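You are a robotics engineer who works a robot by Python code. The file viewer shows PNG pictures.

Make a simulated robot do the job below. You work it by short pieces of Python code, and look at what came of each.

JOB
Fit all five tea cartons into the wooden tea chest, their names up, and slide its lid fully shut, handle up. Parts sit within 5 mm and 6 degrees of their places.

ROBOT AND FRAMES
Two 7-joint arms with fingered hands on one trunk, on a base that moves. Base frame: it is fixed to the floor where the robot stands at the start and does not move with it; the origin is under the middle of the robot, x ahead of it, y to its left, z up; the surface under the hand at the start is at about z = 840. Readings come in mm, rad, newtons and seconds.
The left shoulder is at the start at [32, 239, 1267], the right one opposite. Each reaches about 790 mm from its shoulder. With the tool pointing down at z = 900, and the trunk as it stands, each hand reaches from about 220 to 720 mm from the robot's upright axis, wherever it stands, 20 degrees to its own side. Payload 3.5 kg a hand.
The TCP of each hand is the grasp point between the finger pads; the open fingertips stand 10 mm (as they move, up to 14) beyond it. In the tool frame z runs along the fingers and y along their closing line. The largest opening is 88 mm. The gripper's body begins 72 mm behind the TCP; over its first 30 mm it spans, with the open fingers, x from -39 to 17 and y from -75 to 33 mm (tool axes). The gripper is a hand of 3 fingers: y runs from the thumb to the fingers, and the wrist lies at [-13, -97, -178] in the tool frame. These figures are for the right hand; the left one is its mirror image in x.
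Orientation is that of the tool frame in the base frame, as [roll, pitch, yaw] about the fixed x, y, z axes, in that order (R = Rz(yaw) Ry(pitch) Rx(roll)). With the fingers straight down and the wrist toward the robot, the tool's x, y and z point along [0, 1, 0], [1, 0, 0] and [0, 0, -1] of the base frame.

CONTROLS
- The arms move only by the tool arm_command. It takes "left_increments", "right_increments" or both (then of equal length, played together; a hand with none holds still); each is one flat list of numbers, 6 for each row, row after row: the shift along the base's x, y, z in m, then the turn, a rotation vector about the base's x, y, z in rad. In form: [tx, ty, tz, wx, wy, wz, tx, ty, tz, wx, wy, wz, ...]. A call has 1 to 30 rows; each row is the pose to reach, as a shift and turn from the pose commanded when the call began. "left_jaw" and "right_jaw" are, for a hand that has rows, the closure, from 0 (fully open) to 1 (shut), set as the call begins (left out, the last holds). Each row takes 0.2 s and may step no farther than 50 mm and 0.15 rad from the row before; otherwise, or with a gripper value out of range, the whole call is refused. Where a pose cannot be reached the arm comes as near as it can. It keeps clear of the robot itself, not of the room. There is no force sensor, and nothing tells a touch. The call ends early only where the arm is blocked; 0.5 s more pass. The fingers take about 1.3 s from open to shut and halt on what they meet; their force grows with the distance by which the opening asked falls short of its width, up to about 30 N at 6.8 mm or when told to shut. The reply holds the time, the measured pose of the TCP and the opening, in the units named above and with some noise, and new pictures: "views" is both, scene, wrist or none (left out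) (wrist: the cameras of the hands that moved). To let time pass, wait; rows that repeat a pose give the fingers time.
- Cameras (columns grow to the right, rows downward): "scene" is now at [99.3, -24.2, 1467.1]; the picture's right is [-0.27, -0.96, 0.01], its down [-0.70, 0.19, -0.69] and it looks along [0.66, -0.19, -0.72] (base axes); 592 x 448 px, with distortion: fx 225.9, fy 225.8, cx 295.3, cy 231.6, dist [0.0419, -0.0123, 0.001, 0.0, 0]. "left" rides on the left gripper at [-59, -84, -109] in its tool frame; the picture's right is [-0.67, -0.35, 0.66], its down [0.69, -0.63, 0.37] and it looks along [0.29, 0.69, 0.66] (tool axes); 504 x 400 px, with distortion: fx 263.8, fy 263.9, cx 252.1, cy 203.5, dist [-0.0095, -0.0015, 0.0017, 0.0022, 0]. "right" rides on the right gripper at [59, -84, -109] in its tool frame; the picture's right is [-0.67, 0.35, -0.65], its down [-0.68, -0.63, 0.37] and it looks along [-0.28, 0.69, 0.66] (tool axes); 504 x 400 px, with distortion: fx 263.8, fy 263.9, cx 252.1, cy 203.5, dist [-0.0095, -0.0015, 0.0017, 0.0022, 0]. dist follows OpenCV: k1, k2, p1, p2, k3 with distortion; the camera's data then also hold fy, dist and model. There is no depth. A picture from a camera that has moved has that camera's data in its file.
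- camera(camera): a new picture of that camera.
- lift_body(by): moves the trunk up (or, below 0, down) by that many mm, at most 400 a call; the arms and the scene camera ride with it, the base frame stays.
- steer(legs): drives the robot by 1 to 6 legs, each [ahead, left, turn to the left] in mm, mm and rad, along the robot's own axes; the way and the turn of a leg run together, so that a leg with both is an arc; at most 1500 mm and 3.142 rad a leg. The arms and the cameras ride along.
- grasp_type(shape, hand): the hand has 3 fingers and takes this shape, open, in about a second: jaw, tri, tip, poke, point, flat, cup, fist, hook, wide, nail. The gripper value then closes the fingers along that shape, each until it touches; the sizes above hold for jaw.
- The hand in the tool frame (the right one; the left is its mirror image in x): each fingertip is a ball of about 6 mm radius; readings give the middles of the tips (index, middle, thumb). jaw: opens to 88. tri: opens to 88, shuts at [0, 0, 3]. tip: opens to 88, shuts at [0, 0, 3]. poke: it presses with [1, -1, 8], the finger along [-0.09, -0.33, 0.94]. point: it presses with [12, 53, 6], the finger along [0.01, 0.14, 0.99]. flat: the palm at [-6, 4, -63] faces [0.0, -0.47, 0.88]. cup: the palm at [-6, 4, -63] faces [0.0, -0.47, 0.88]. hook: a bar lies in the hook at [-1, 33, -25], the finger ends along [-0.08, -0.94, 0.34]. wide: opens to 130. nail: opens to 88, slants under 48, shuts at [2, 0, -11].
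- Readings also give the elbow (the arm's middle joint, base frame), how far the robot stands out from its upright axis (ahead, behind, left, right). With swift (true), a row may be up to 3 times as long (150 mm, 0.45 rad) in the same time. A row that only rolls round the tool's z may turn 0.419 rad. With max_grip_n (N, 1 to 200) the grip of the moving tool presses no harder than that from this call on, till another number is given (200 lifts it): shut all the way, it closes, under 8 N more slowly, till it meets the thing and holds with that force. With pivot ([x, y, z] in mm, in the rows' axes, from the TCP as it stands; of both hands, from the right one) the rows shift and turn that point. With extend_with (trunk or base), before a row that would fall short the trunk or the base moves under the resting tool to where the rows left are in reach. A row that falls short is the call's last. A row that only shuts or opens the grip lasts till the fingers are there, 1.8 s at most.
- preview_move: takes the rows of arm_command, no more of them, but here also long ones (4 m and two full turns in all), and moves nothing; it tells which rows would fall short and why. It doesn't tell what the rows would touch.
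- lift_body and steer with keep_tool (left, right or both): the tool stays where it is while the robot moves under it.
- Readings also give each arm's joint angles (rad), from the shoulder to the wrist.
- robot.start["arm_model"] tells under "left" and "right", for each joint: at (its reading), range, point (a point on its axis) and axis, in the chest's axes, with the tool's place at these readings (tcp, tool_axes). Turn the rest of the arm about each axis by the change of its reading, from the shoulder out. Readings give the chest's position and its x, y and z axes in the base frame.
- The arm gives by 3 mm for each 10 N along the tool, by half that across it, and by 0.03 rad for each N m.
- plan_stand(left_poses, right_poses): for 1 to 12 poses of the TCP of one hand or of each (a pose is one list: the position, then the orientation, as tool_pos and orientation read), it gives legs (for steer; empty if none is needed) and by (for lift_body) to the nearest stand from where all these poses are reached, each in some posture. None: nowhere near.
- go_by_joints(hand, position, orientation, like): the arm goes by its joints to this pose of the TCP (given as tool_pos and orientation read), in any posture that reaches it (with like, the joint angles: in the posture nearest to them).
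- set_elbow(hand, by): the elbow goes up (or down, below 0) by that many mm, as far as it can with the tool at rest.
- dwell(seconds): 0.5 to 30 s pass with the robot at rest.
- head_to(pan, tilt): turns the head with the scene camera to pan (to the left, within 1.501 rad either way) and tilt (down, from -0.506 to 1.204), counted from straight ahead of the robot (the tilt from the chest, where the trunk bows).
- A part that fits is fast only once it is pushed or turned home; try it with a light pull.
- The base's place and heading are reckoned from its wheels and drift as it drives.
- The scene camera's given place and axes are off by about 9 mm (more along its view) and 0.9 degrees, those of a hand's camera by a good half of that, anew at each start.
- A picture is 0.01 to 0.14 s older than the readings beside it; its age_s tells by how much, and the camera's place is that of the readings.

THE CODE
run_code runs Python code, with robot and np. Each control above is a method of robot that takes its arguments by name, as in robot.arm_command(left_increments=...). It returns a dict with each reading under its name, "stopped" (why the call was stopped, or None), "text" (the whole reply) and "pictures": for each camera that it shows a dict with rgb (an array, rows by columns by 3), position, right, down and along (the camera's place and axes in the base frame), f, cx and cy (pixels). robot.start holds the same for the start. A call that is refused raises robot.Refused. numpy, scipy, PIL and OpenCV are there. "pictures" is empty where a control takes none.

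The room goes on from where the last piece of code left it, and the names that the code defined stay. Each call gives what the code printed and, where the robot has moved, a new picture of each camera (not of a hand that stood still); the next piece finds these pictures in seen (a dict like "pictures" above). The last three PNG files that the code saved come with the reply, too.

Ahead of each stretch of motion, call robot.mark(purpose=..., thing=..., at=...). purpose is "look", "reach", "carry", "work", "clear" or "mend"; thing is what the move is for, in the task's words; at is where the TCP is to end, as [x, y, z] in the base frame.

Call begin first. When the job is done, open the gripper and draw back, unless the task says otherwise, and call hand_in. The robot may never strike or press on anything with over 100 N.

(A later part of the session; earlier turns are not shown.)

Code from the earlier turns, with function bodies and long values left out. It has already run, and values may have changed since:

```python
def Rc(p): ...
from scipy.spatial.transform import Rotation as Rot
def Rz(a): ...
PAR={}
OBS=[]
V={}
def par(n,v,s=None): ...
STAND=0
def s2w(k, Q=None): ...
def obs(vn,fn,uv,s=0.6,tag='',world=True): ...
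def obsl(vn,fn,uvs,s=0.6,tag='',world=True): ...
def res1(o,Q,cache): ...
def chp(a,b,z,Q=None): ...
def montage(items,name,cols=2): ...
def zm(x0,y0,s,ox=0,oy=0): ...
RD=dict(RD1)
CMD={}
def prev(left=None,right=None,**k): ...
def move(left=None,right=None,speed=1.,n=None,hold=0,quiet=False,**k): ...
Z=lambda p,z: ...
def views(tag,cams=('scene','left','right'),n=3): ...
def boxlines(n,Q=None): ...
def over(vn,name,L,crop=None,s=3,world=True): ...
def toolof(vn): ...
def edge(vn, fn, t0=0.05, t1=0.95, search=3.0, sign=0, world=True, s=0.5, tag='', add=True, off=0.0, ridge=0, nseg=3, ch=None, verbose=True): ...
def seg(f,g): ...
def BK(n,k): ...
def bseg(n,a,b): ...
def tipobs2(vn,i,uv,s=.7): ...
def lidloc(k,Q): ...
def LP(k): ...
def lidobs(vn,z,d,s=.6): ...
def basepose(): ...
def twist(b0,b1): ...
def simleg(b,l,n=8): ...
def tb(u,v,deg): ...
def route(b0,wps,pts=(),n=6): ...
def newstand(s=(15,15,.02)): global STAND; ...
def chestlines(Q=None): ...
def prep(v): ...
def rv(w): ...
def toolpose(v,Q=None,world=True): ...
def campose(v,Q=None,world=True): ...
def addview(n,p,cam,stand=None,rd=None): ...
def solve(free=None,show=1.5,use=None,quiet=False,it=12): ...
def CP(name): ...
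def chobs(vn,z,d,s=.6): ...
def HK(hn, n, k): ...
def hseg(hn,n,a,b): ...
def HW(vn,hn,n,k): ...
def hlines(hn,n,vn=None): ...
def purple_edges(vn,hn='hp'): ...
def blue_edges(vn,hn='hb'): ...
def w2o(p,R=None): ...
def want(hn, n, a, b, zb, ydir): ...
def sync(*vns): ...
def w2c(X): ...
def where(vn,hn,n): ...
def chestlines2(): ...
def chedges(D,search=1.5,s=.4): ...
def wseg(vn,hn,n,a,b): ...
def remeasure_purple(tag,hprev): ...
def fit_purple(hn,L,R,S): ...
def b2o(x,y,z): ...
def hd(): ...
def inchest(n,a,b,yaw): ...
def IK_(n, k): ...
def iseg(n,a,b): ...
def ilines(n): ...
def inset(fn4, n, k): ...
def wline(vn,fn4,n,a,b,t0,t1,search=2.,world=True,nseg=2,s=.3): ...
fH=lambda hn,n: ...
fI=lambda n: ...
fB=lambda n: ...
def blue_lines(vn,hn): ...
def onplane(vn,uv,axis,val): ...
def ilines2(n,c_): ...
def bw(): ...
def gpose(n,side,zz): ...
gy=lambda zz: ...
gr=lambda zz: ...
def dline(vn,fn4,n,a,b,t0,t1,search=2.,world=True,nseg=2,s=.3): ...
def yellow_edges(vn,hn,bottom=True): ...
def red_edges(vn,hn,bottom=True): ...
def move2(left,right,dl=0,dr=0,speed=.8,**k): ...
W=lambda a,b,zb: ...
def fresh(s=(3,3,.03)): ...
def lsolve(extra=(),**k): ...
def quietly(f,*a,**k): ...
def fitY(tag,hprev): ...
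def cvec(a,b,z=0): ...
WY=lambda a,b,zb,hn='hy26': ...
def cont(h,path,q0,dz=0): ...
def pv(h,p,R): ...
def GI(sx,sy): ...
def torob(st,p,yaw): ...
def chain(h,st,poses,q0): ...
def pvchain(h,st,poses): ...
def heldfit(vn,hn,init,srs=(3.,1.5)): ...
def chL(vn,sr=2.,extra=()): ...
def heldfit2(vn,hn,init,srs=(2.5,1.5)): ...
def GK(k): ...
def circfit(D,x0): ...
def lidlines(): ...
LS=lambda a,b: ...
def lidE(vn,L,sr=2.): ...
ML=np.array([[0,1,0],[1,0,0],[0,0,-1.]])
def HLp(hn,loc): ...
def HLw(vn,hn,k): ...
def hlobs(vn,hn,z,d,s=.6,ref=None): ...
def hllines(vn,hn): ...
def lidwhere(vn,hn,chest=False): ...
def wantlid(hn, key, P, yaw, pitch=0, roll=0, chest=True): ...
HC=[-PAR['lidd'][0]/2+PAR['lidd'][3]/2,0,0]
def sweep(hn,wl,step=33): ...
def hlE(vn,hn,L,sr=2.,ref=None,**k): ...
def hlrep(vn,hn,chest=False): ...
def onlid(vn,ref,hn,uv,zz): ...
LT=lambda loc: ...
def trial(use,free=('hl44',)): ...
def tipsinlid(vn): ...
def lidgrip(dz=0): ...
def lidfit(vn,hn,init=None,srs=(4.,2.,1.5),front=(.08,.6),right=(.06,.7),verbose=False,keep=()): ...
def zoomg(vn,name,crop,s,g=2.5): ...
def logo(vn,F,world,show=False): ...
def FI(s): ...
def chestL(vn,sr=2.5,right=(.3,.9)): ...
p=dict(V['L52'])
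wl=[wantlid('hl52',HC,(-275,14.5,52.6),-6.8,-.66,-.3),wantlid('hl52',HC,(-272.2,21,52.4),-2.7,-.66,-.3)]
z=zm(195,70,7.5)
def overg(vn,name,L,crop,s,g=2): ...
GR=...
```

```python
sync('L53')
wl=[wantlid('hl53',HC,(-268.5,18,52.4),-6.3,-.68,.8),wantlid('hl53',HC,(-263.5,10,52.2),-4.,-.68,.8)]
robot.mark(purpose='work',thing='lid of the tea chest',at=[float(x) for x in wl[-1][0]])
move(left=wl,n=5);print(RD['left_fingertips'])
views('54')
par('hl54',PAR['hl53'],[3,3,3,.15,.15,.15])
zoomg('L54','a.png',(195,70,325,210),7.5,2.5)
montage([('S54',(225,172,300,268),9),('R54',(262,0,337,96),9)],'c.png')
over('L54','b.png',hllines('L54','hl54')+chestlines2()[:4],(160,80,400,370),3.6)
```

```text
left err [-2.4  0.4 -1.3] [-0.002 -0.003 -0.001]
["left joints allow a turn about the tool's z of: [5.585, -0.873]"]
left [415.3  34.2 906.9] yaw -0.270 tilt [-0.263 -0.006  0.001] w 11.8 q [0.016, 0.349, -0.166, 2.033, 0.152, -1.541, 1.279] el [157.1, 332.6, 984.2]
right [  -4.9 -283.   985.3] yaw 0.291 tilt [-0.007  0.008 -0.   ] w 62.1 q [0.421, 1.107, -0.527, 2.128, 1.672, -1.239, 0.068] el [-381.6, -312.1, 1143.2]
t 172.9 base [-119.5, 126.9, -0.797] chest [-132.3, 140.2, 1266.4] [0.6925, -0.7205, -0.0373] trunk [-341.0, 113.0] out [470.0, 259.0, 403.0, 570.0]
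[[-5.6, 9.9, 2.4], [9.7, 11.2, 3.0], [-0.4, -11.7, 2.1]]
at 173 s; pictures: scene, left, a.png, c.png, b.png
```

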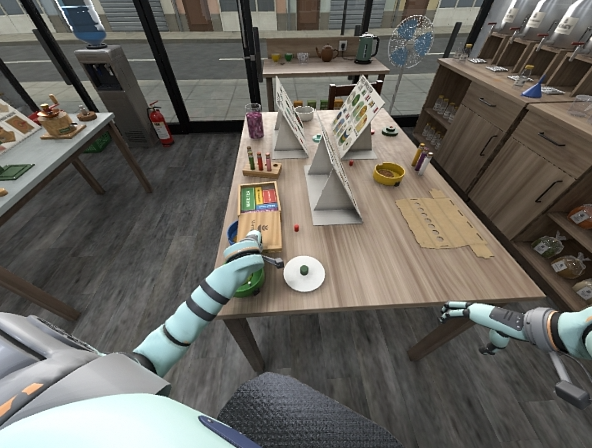

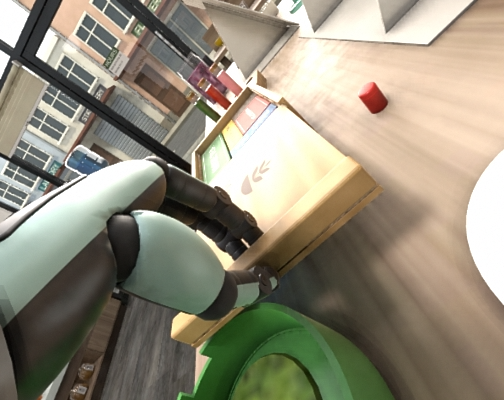

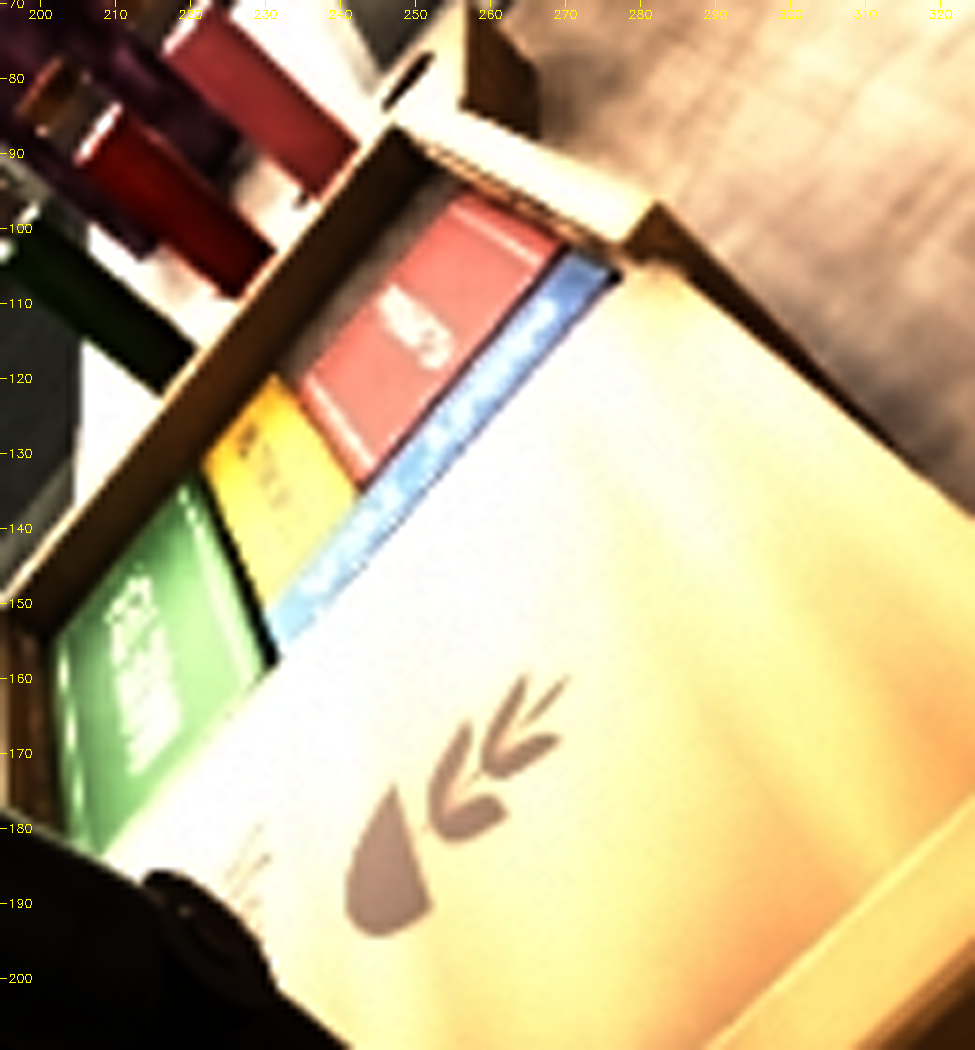

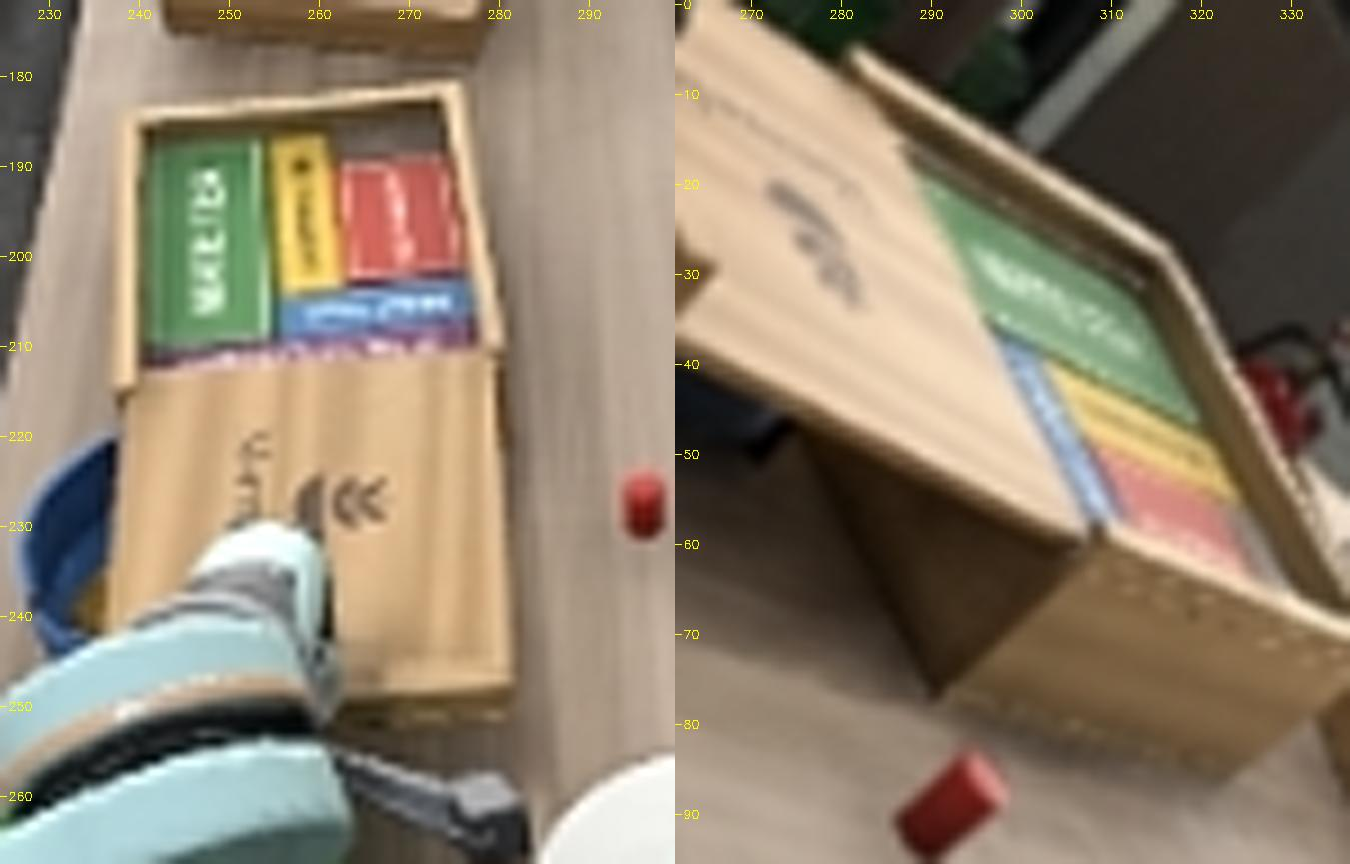

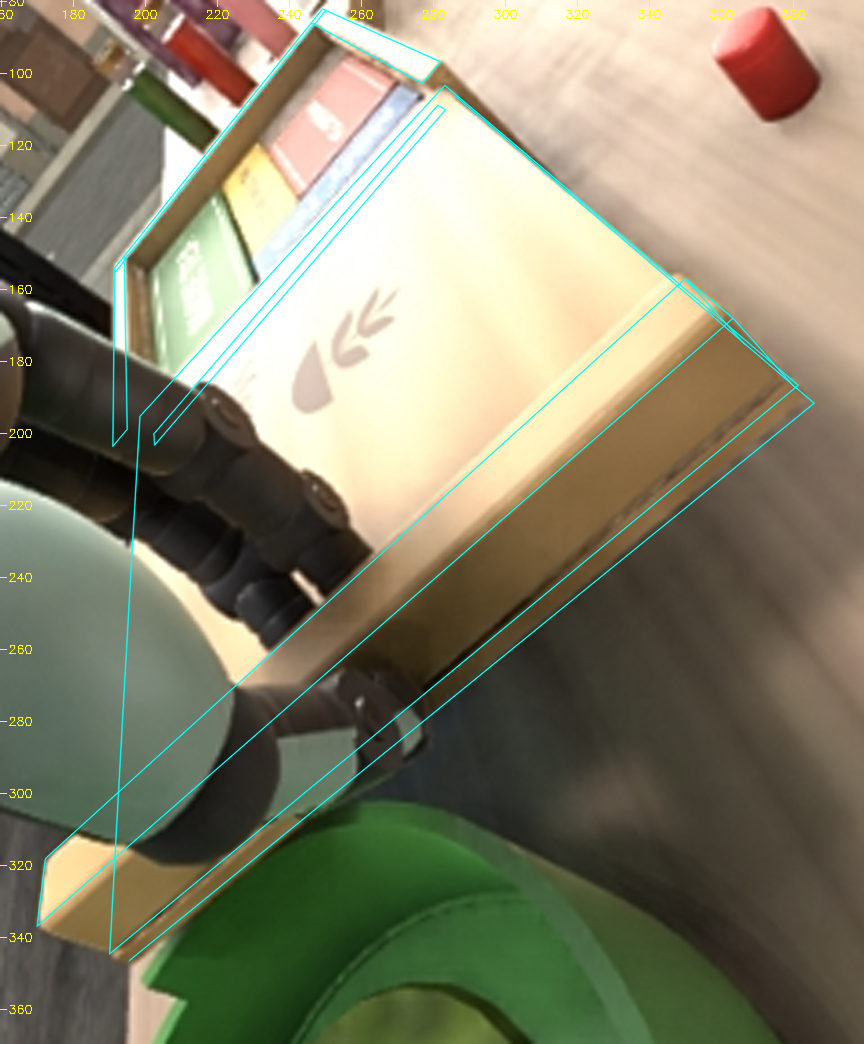

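```python
z=zm(195,70,7.5)
obsl('L54',seg(HLp('hl54','FRt'),HLp('hl54','FLt')),[z(*q) for q in[(618,284),(450,476),(280,662),(110,851)]],.8,'fr','tool')
lidfit('L54','hl54',None,(3.,2.,1.5),front=None,right=(.12,.7),verbose=True,keep=('fr',))
obs('L54',FI(-1),z(394,124),.7,'FI-');obs('L54',CP('NRt'),z(659,199),.5,'NRt');obs('L54',CP('pNRt'),z(620,244),.5,'pNRt')
obs('L54',IK_('yellow','++t'),z(201,459),.6,'y');obs('L54',IK_('yellow','+-t'),z(273,372),.6,'y')
chedges({'R54':[('NLt','FLt',.1,.95),('FLt','FRt',.05,.6),('NRt','FRt',.08,.9),('NRb','NRt',.1,.6)],'S54':[('NRt','FRt',.1,.95)]},1.5)
lsolve(['st6','hl54'],quiet=True)
for o in OBS:
    if o['v'][1:]=='54': print(o['v'],o['tag'],res1(o,PAR,{}).round(1),end='; ')
print();hlrep('L54','hl54',True);print(PAR['st6'],PAR['ch'],[PAR[k].round(3).tolist() for k in('v_L54','v_R54','v_S54')])
overg('L54','a.png',hllines('L54','hl54')[:2]+GR,(262,86,307,126),22)
zoomg('L54','c.png',(262,86,307,126),22,1.3)
```

```text
L54 logo [13.27, 0.74] 4464 [14.04, -16.27] 3877
cost 2.4 prior 0.0 n 18 it 2
   L54 logo [12.24, -0.33] 4429 [12.47, -17.37] 3853
cost 9.8 prior 0.0 n 18 it 3
   L54 hlNRbNLb [0.0, 0.0] [15, 17]
   L54 hlNRbNLb [0.6, -0.8] [37, 21]
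   L54 hlhNLthNLb [0.0, -0.2] [28, 19]
   L54 hlhNRthNRb [0.0, -0.1] [24, 22]
   L54 hlFRtNRt [-0.3, -0.1] [110, 80]
   L54 logo [12.41, -0.28] 4439 [12.38, -17.37] 3837
  res L54 hlNRbNLb [ 0.6 -0.8]
cost 8.9 prior 0.0 n 18 it 1
   R54 NLtFLt [-0.1, -0.1] [97, 100]
   R54 FLtFRt [-0.5, -0.4] [83, 70]
   R54 NRtFRt [0.4, 0.4] [71, 66]
   R54 NRbNRt [0.4, 0.4] [27, 28]
   S54 NRtFRt [-0.3, -0.5] [72, 56]
cost 158.4 prior 32.4 n 294 it 1
L54 fr [-0.4 -0.6 -0.1  0.3]; L54 hlNRbNLb [-0. -0.]; L54 hlNRbNLb [ 0.6 -0.8]; L54 hlhNLthNLb [ 0.  -0.2]; L54 hlhNRthNRb [ 0.  -0.1]; L54 hlFRtNRt [-0.3 -0.1]; L54 logo0 [ 0.2 -0.1]; L54 logo1 [-0.1 -0. ]; L54 FI- [-0.1 -0.3]; L54 NRt [-0.2  0. ]; L54 pNRt [-0.2  0. ]; L54 y [0.3 0.5]; L54 y [0.5 0.1]; R54 NLtFLt [-0.1 -0.1]; R54 FLtFRt [-0.2 -0.2]; R54 NRtFRt [0.3 0.3]; R54 NRbNRt [-0.  -0.1]; S54 NRtFRt [-0.  -0.2]; 
hl54 [ 0.4 -1.3  2.1] [15.14, 0.02, 0.9]
{'FLb': [-77.6, 72.4, 50.8], 'FRb': [-86.5, -73.1, 51.3], 'NLb': [-266.7, 84.1, 51.0], 'NRb': [-275.7, -61.4, 51.6]} pitch up -0.08 roll left-up -0.21 yaw -3.53
tips in lid frame [[11.0, -5.8, 14.6], [12.2, 9.5, 14.4], [-10.0, -0.9, 9.3]]
[19.5 34.9 -0. ] [686.6 -18.7  -0.2] [[0.152, 0.359, -0.064, -0.0, 0.001, 0.0], [-0.001, 0.213, 0.004, -0.0, 0.0, 0.001], [-0.045, -0.197, 0.014, -0.001, 0.0, -0.001]]
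at 173 s; pictures: a.png, c.png
```

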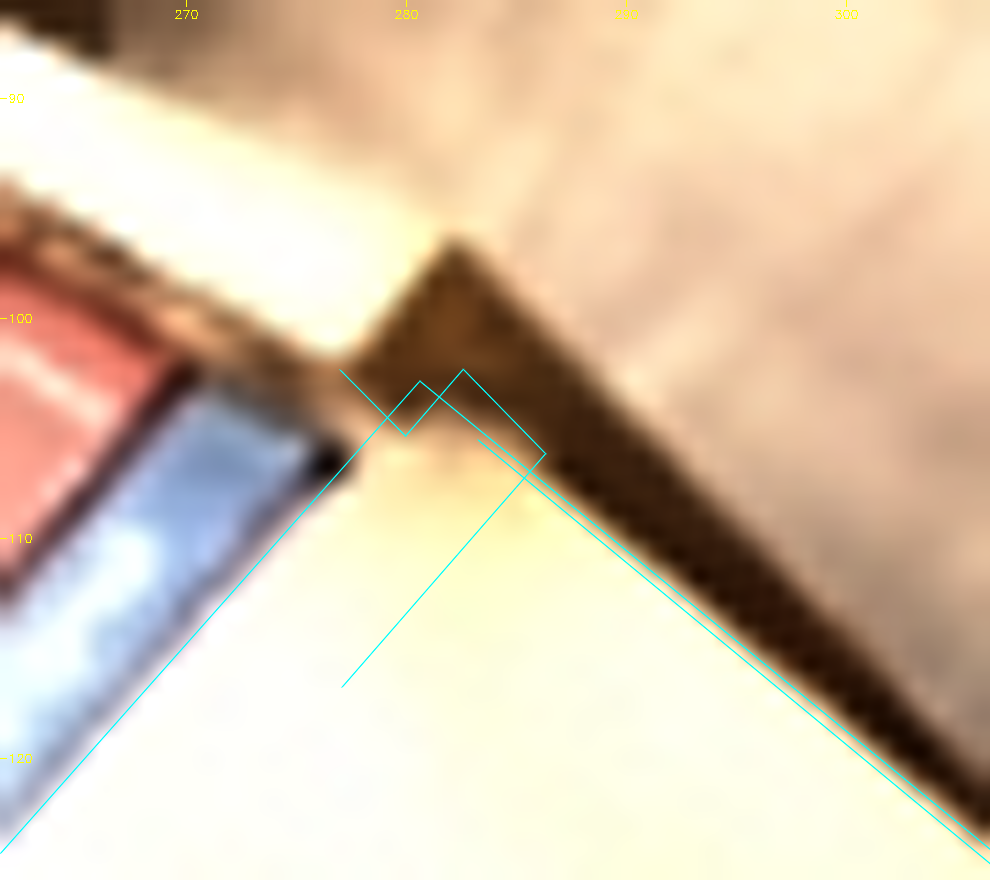

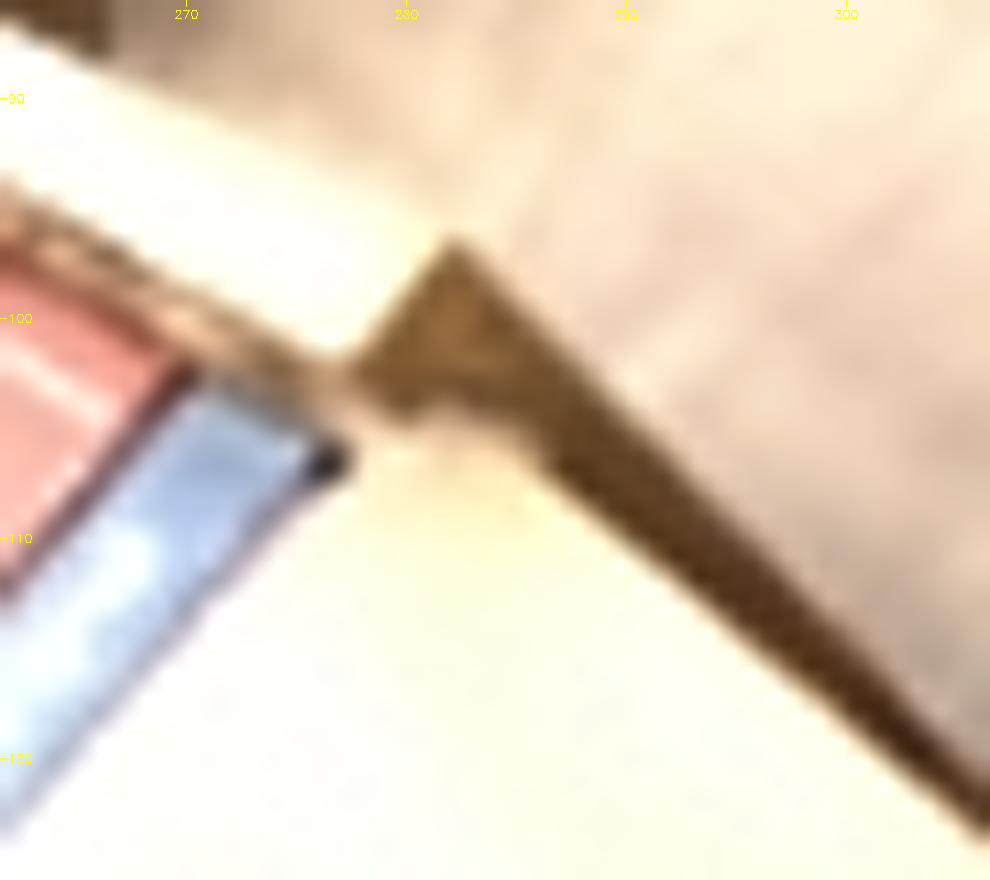

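```python
sync('L54')
wl=[wantlid('hl54',HC,(-257,2.5,51.8),-1.8,-.2,.2),wantlid('hl54',HC,(-232,.3,51.8),-2.8,-.2,.1)]
robot.mark(purpose='work',thing='lid of the tea chest',at=[float(x) for x in wantlid('hl54',HC,(-98.9,.3,51.5),-3,0,0)[0]])
move(left=wl,n=6);print(RD['left_fingertips'])
views('55')
def follow(n,prevn,yaw0=0.):
    # lid assumed straight in the grooves: seat follows from the tool pose
    vn='L%d'%n;hn='hl%d'%n;R,t=toolpose(vn);Rl=Rz(PAR['ch'][2]+yaw0)
    par(hn,np.r_[PAR['hl%d'%prevn][:3],Rot.from_matrix(R.T@Rl@ML.T).as_rotvec()],[3,3,3,.15,.15,.15]);return vn,hn
vn,hn=follow(55,54)
lidfit(vn,hn,None,(4.,2.,1.5),front=None,right=(.35,.7),verbose=True);hlrep(vn,hn,True)
chedges({'R55':[('NLt','FLt',.1,.95),('FLt','FRt',.05,.6),('NRt','FRt',.08,.9),('NRb','NRt',.1,.6)]},1.5)
montage([('S55',(225,172,300,268),9),('R55',(262,0,337,96),9)],'c.png')
overg(vn,'b.png',hllines(vn,hn)+chestlines2()[:2],(160,60,400,370),3.4)
```

```text
left err [-0.3 -1.6  0.6] [ 0.002 -0.006  0.004]
["left joints allow a turn about the tool's z of: [5.411, -1.047]"]
left [445.8  15.8 908.7] yaw -0.256 tilt [-0.266  0.003 -0.   ] w 12.1 q [0.117, 0.344, -0.141, 1.916, 0.155, -1.527, 1.265] el [176.1, 307.5, 985.2]
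right [  -4.6 -284.   985.6] yaw 0.291 tilt [-0.007  0.008 -0.   ] w 62.1 q [0.421, 1.108, -0.527, 2.128, 1.672, -1.239, 0.07] el [-380.5, -310.5, 1146.3]
t 174.4 base [-119.5, 126.9, -0.797] chest [-133.5, 140.9, 1265.6] [0.6925, -0.7205, -0.0375] trunk [-341.0, 113.0] out [504.0, 259.0, 401.0, 570.0]
[[-5.6, 9.9, 2.4], [9.8, 10.4, 2.9], [-0.8, -12.8, 1.9]]
   L55 logo [9.65, -1.41] 3994 [9.48, -17.8] 2936
cost 3.5 prior 0.0 n 14 it 2
   L55 logo [12.24, -0.4] 4136 [12.14, -16.9] 2986
cost 4.1 prior 0.0 n 14 it 0
   L55 hlNRbNLb [0.0, 0.0] [16, 29]
   L55 hlNRbNLb [-0.1, 0.1] [13, 47]
   L55 hlhNLthNLb [0.0, -0.1] [29, 21]
   L55 hlhNRthNRb [0.0, 0.0] [49, 38]
   L55 hlFRtNRt [-0.4, -0.2] [97, 61]
   L55 logo [12.24, -0.4] 4137 [12.14, -16.9] 2982
cost 3.9 prior 0.0 n 14 it 1
hl55 [-0.1 -1.4  1.9] [15.92, 0.25, -1.77]
{'FLb': [-48.4, 71.7, 51.3], 'FRb': [-48.2, -74.0, 50.7], 'NLb': [-237.9, 71.4, 53.6], 'NRb': [-237.7, -74.3, 53.0]} pitch up -0.69 roll left-up 0.23 yaw 0.09
tips in lid frame [[10.8, -5.8, 14.6], [11.9, 9.6, 14.3], [-11.0, -0.3, 8.9]]
   R55 NLtFLt [-0.1, -0.1] [91, 92]
   R55 FLtFRt [-0.6, -0.5] [76, 65]
   R55 NRtFRt [0.4, 0.4] [65, 61]
   R55 NRbNRt [0.5, 0.6] [24, 26]
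at 174 s; pictures: scene, left, c.png, b.png
```

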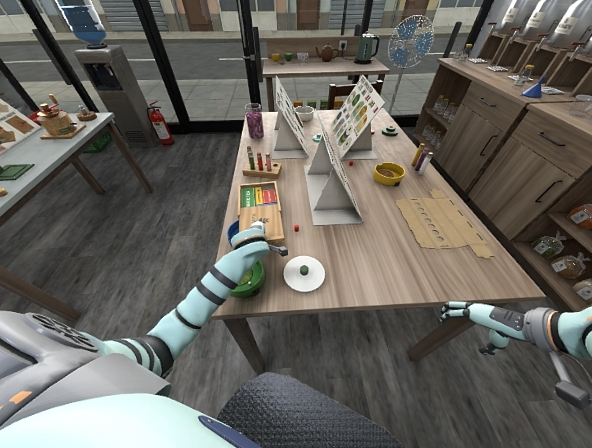

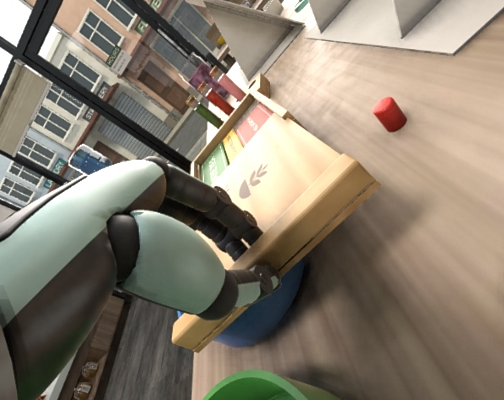

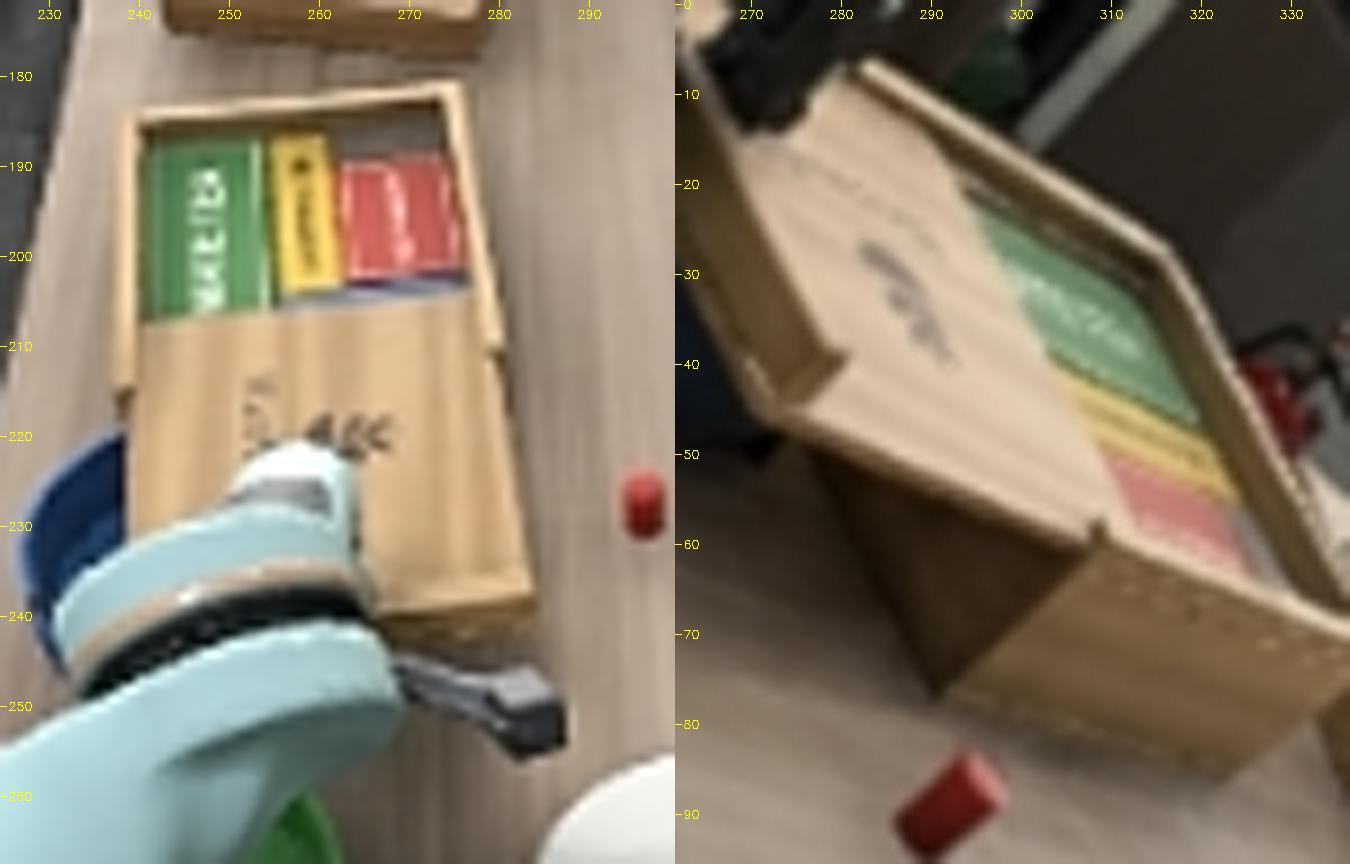

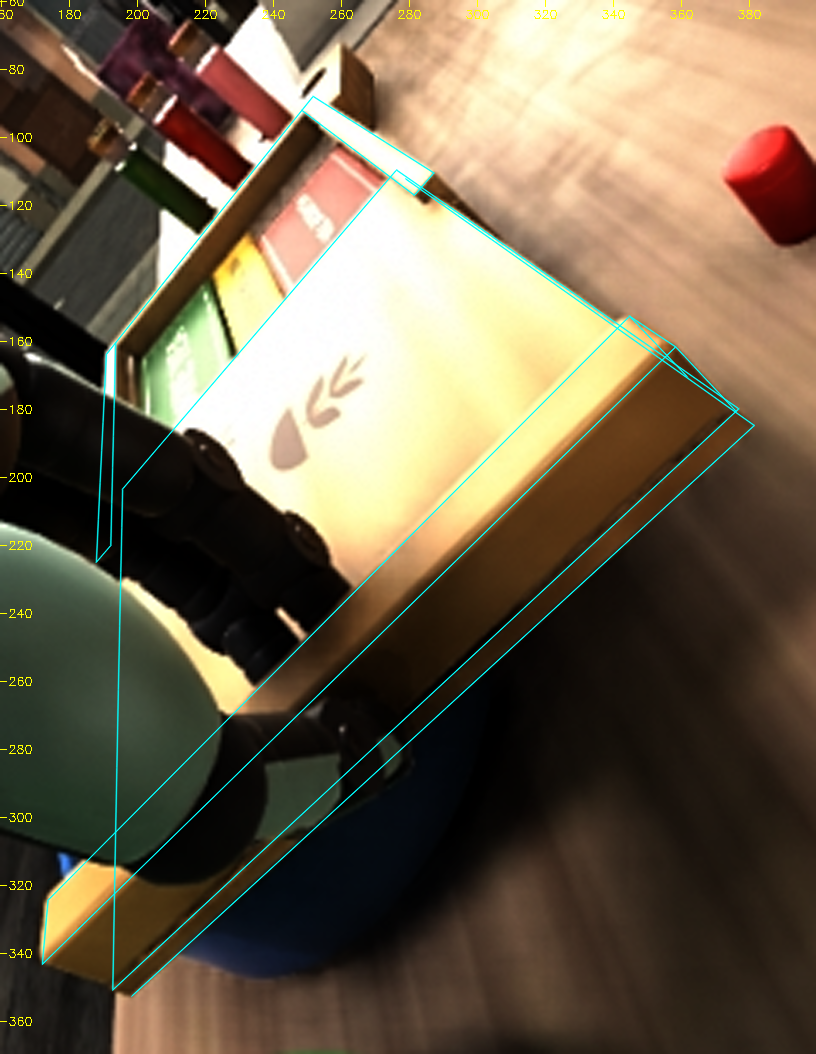

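```python
sync('L55')
wl=[wantlid('hl55',HC,(-205,-.6,51.9),0,-.2,.1),wantlid('hl55',HC,(-172,-.4,51.4),0,-.1,.1)]
move(left=wl,n=6);print(RD['left_fingertips'])
views('56')
vn,hn=follow(56,55)
lidfit(vn,hn,None,(4.,2.,1.5),front=None,right=(.66,.8),verbose=True);hlrep(vn,hn,True)
chedges({'R56':[('NLt','FLt',.3,.95),('FLt','FRt',.05,.6),('NRt','FRt',.08,.9),('NRb','NRt',.1,.6)]},1.5)
montage([('S56',(225,172,300,268),9),('R56',(262,0,337,96),9)],'c.png')
overg(vn,'b.png',hllines(vn,hn)+chestlines2()[:2],(160,60,400,370),3.4)
```

```text
left err [-2.8 -0.2 -1.2] [-0.005  0.006 -0.007]
["left joints allow a turn about the tool's z of: [5.236, -2.094]"]
left [501.8   3.6 906.3] yaw -0.261 tilt [-0.272 -0.005  0.001] w 12.2 q [0.236, 0.422, -0.115, 1.714, 0.206, -1.391, 1.223] el [215.0, 292.2, 1001.0]
right [  -4.7 -284.   985.6] yaw 0.291 tilt [-0.007  0.008 -0.   ] w 62.1 q [0.419, 1.107, -0.529, 2.128, 1.67, -1.237, 0.068] el [-380.5, -310.5, 1146.3]
t 176.1 base [-119.5, 126.9, -0.797] chest [-132.6, 141.4, 1267.1] [0.6925, -0.7205, -0.0372] trunk [-341.0, 113.0] out [551.0, 259.0, 423.0, 570.0]
[[-5.6, 9.9, 2.4], [9.8, 10.4, 2.9], [-0.8, -12.8, 1.9]]
   L56 logo [14.24, 0.04] 4589 [14.25, -16.82] 3925
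cost 0.8 prior 0.0 n 14 it 1
   L56 logo [12.25, -0.49] 4430 [12.38, -17.2] 3840
cost 0.7 prior 0.0 n 14 it 1
   L56 hlNRbNLb [0.0, -0.1] [20, 23]
   L56 hlNRbNLb [0.1, 0.0] [28, 41]
   L56 hlhNLthNLb [0.0, 0.0] [32, 35]
   L56 hlhNRthNRb [0.0, 0.1] [36, 31]
   L56 hlFRtNRt [-0.2, 0.0] [97, 87]
   L56 logo [12.26, -0.49] 4427 [12.4, -17.2] 3837
cost 0.7 prior 0.0 n 14 it 1
hl56 [-0.2 -1.4  1.9] [15.04, 0.78, -2.09]
{'FLb': [8.8, 71.8, 51.7], 'FRb': [8.9, -73.9, 51.2], 'NLb': [-180.7, 71.8, 50.0], 'NRb': [-180.6, -73.9, 49.5]} pitch up 0.51 roll left-up 0.20 yaw 0.01
tips in lid frame [[10.8, -5.8, 14.6], [12.0, 9.6, 14.1], [-11.0, -0.2, 9.1]]
   R56 NLtFLt [0.0, -0.1] [48, 99]
   R56 FLtFRt [-0.5, -0.5] [78, 67]
   R56 NRtFRt [0.4] [66]
   R56 NRbNRt [0.6, 0.6] [24, 29]
at 176 s; pictures: scene, left, c.png, b.png
```

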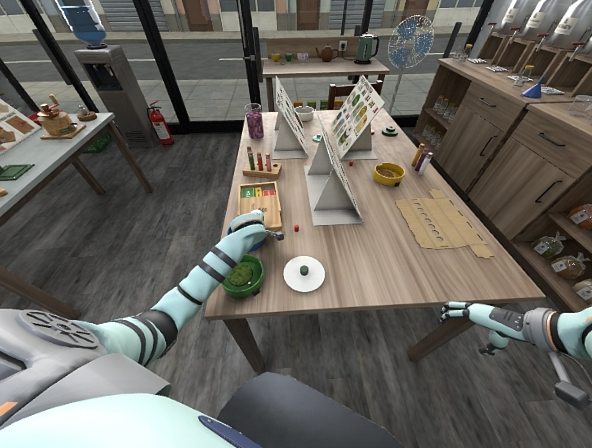

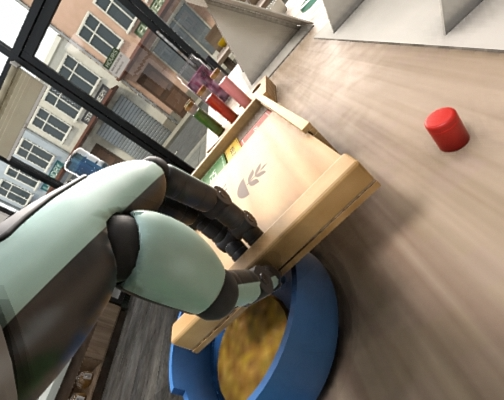

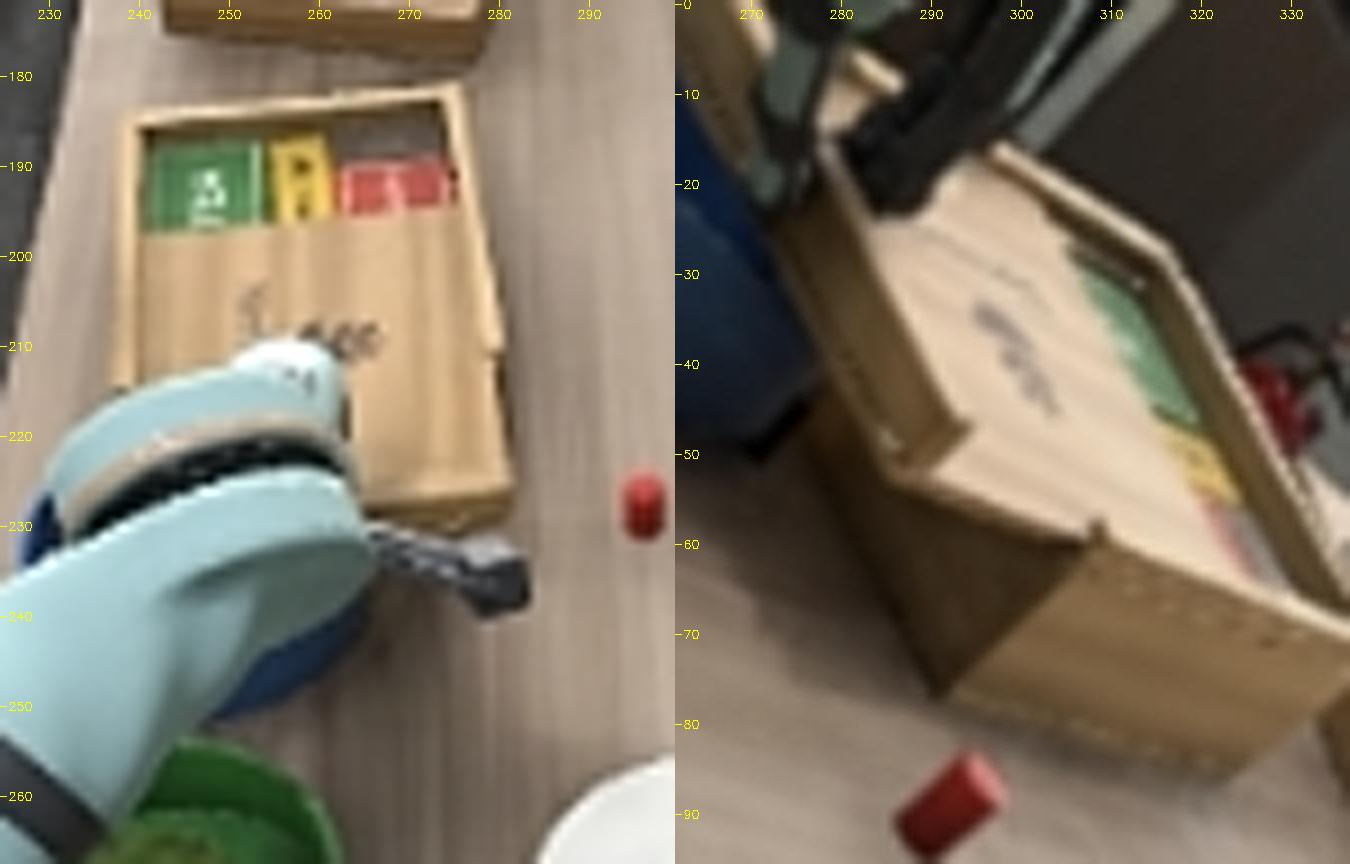

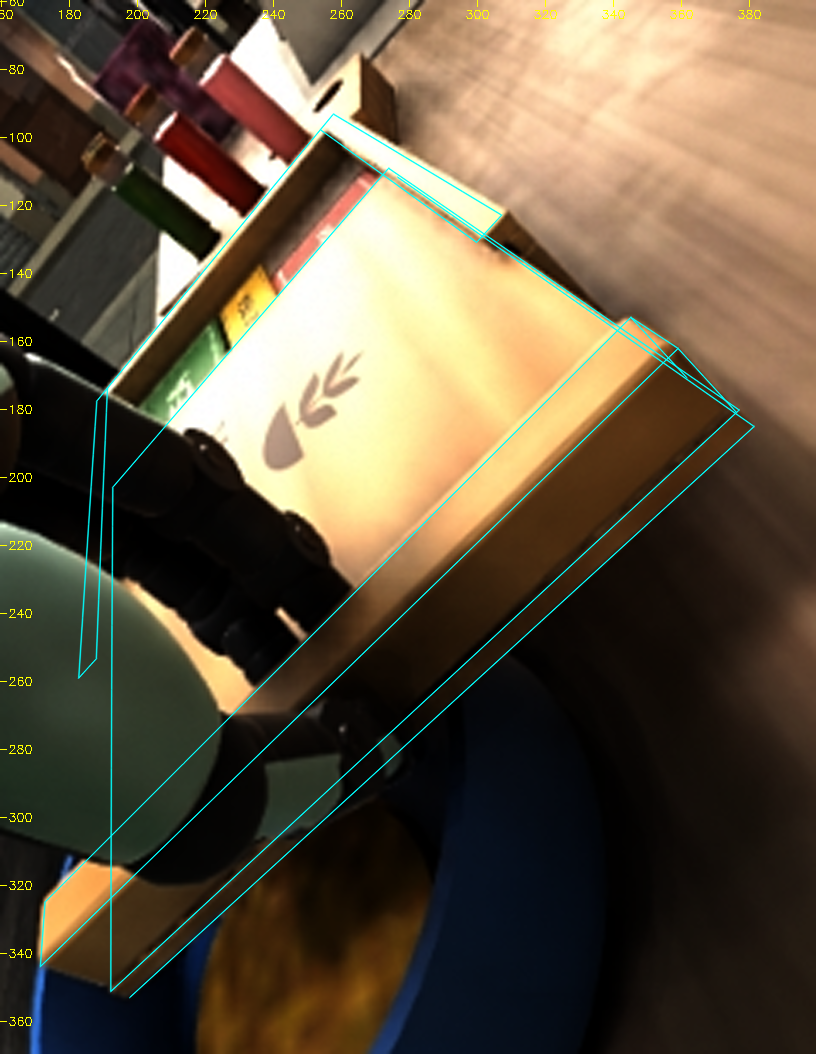

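```python
sync('L56');p0,R0=CMD['left'];A,t=s2w(STAND);ea=A.T@Rz(PAR['ch'][2])[:,0];eb=A.T@Rz(PAR['ch'][2])[:,1]
wl=[(p0+4*ea+[0,0,2.5],R0),(p0+71*ea+[0,0,2.8],R0)]
prev(left=wl,n=7)
move(left=wl,n=7,left_jaw=1-24/88);print(RD['left_fingertips'])
views('57')
montage([('S57',(225,172,300,268),9),('R57',(262,0,352,96),9)],'c.png')
R,t=toolpose('L57');tips=np.array(RD['left_fingertips'])@R.T+t;print('tips in chest',w2c(tips).round(1).tolist())
ah=w2c(tips)[2,0]+5.8+6.4
par('lid',np.r_[chp(ah+PAR['lidd'][0]/2-6.4,0,0)[:2],PAR['ch'][2]],[8,8,.02])
def inlines(a):
    g=lambda k:chp(*(lidloc(k,PAR)-HC+[a,0,50.4]))
    return [np.array([g(k) for k in l]) for l in(('FLt','FRt','NRt','NLt','FLt'),('FRb','NRb','NLb'),('hFLt','hFRt','hNRt','hNLt','hFLt'),('hFRt','hFRb'),('hNRt','hNRb'))]
print(ah);overg('L57','b.png',inlines(ah)+chestlines2()[:2],(160,60,420,370),3.4,1.5)
```

```text
7 rows; every row is in reach
left fingertips at the last pose, as now bent (base frame): [[581.0, -20.0, 909.0], [585.0, -6.0, 909.0], [562.0, -10.0, 904.0]]
left err [0.4 0.3 1.2] [-0.001 -0.002  0.   ]
["left joints allow a turn about the tool's z of: [2.094, -1.745]"]
left [571.6 -11.8 910. ] yaw -0.261 tilt [-0.274 -0.005  0.001] w 25.6 q [0.414, 0.487, -0.101, 1.421, 0.243, -1.23, 1.145] el [261.8, 263.4, 1030.5]
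right [  -4.7 -283.9  985.7] yaw 0.291 tilt [-0.007  0.008 -0.   ] w 62.1 q [0.419, 1.107, -0.527, 2.128, 1.67, -1.237, 0.068] el [-380.5, -310.5, 1146.3]
t 178.0 base [-119.5, 126.9, -0.797] chest [-132.4, 141.4, 1267.1] [0.6925, -0.7205, -0.0373] trunk [-341.0, 113.0] out [616.0, 259.0, 438.0, 570.0]
[[-4.5, 17.3, 2.7], [9.5, 18.1, 3.4], [-0.1, -20.1, 3.4]]
tips in chest [[-84.2, -5.5, 70.3], [-82.7, 8.5, 69.8], [-119.8, 0.2, 59.5]]
-107.58434505296009
at 178 s; pictures: scene, left, c.png, b.png
```

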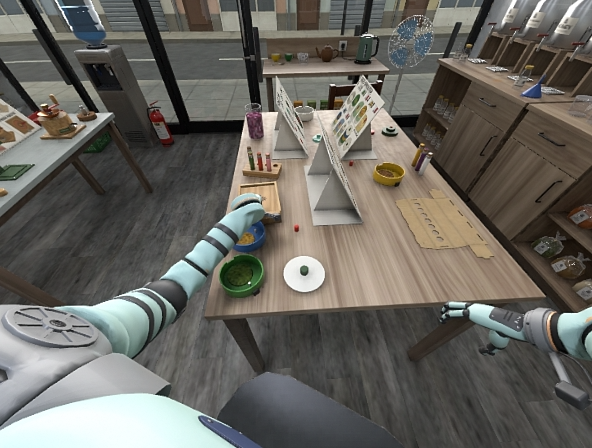

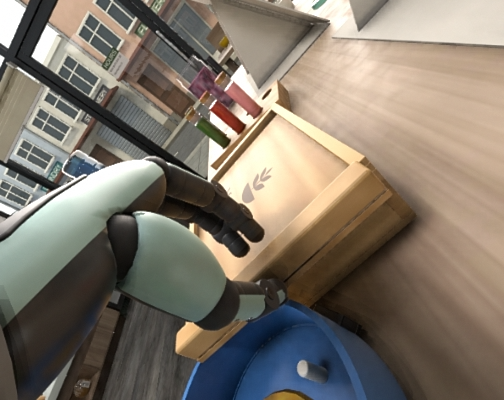

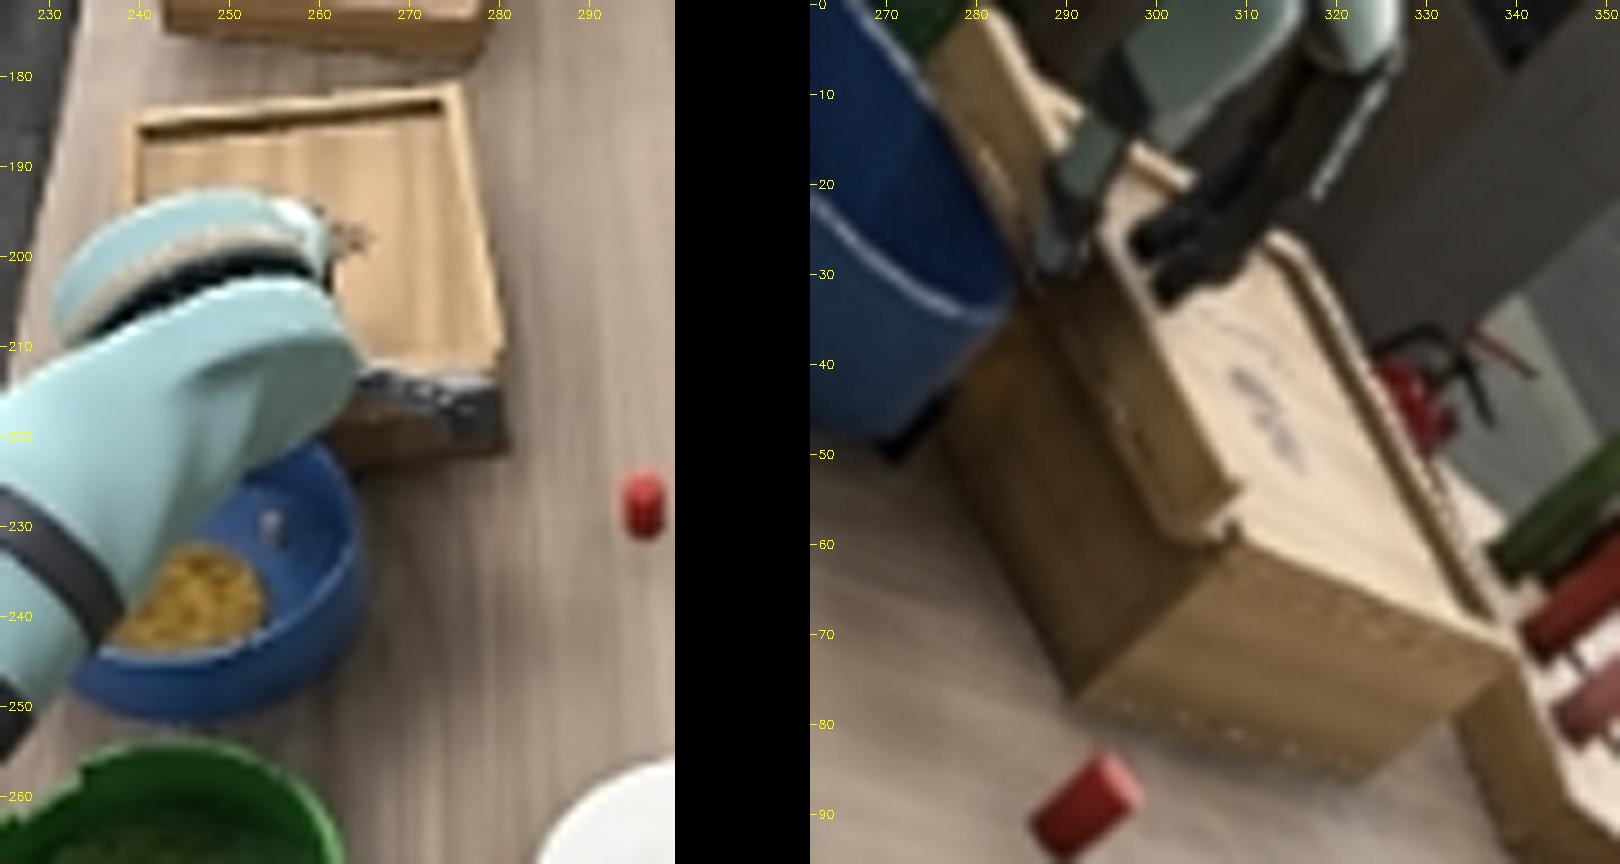

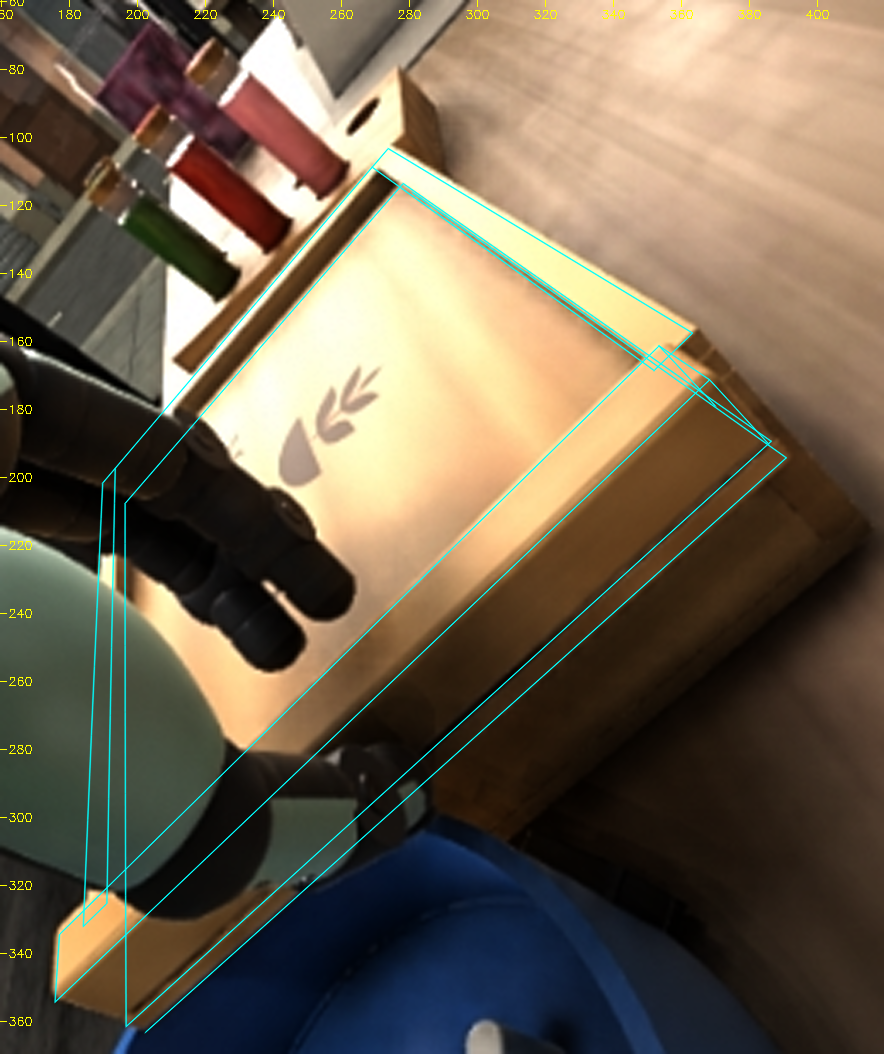

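```python
p0,R0=CMD['left']
robot.mark(purpose='work',thing='lid of the tea chest',at=[float(x) for x in p0+11.5*ea])
move(left=[(p0+11.5*ea,R0)],n=4);print(RD['left_fingertips'])
views('58')
R,t=toolpose('L58');tips=np.array(RD['left_fingertips'])@R.T+t;print('tips in chest',w2c(tips).round(1).tolist())
montage([('R57',(270,0,352,96),9),('R58',(270,0,352,96),9)],'c.png')
montage([('S57',(225,172,300,230),10),('S58',(225,172,300,230),10)],'a.png')
overg('L58','b.png',inlines(-98.9)+chestlines2()[:2],(160,60,430,370),3.4,1.3)
for vn in('R57','R58'): chedges({vn:[('NRb','FRb',.1,.9),('NRt','FRt',.15,.9),('NRb','NRt',.1,.6),('FRb','FRt',.1,.5)]},2.5)
```

```text
left err [ 0.   0.3 -0.4] [ 0.    -0.002  0.001]
["left joints allow a turn about the tool's z of: [1.92, -1.571]"]
left [582.4 -14.4 908.4] yaw -0.261 tilt [-0.274 -0.004  0.001] w 25.3 q [0.449, 0.494, -0.106, 1.361, 0.244, -1.197, 1.131] el [266.9, 257.7, 1037.6]
right [  -5.5 -283.5  985.2] yaw 0.291 tilt [-0.007  0.008 -0.   ] w 62.1 q [0.419, 1.107, -0.529, 2.126, 1.67, -1.237, 0.068] el [-380.5, -310.5, 1146.3]
t 179.2 base [-119.6, 127.0, -0.797] chest [-132.3, 141.1, 1267.0] [0.6925, -0.7205, -0.0367] trunk [-341.0, 113.0] out [625.0, 259.0, 443.0, 570.0]
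[[-4.5, 17.3, 2.7], [9.5, 18.1, 3.4], [0.8, -21.5, 2.3]]
tips in chest [[-72.7, -6.3, 69.2], [-71.2, 7.6, 68.7], [-109.9, 0.3, 59.1]]
   R57 NRbFRb [1.7] [7]
   R57 NRtFRt [0.4, 0.4] [71, 62]
   R57 NRbNRt [0.6, 0.6] [22, 22]
   R57 FRbFRt [0.5, 0.4] [18, 12]
   R58 NRbFRb [1.8] [7]
   R58 NRtFRt [0.5, 0.5] [69, 60]
   R58 NRbNRt [0.7, 0.7] [19, 19]
   R58 FRbFRt [0.6, 0.5] [17, 10]
at 179 s; pictures: scene, left, c.png, a.png, b.png
```

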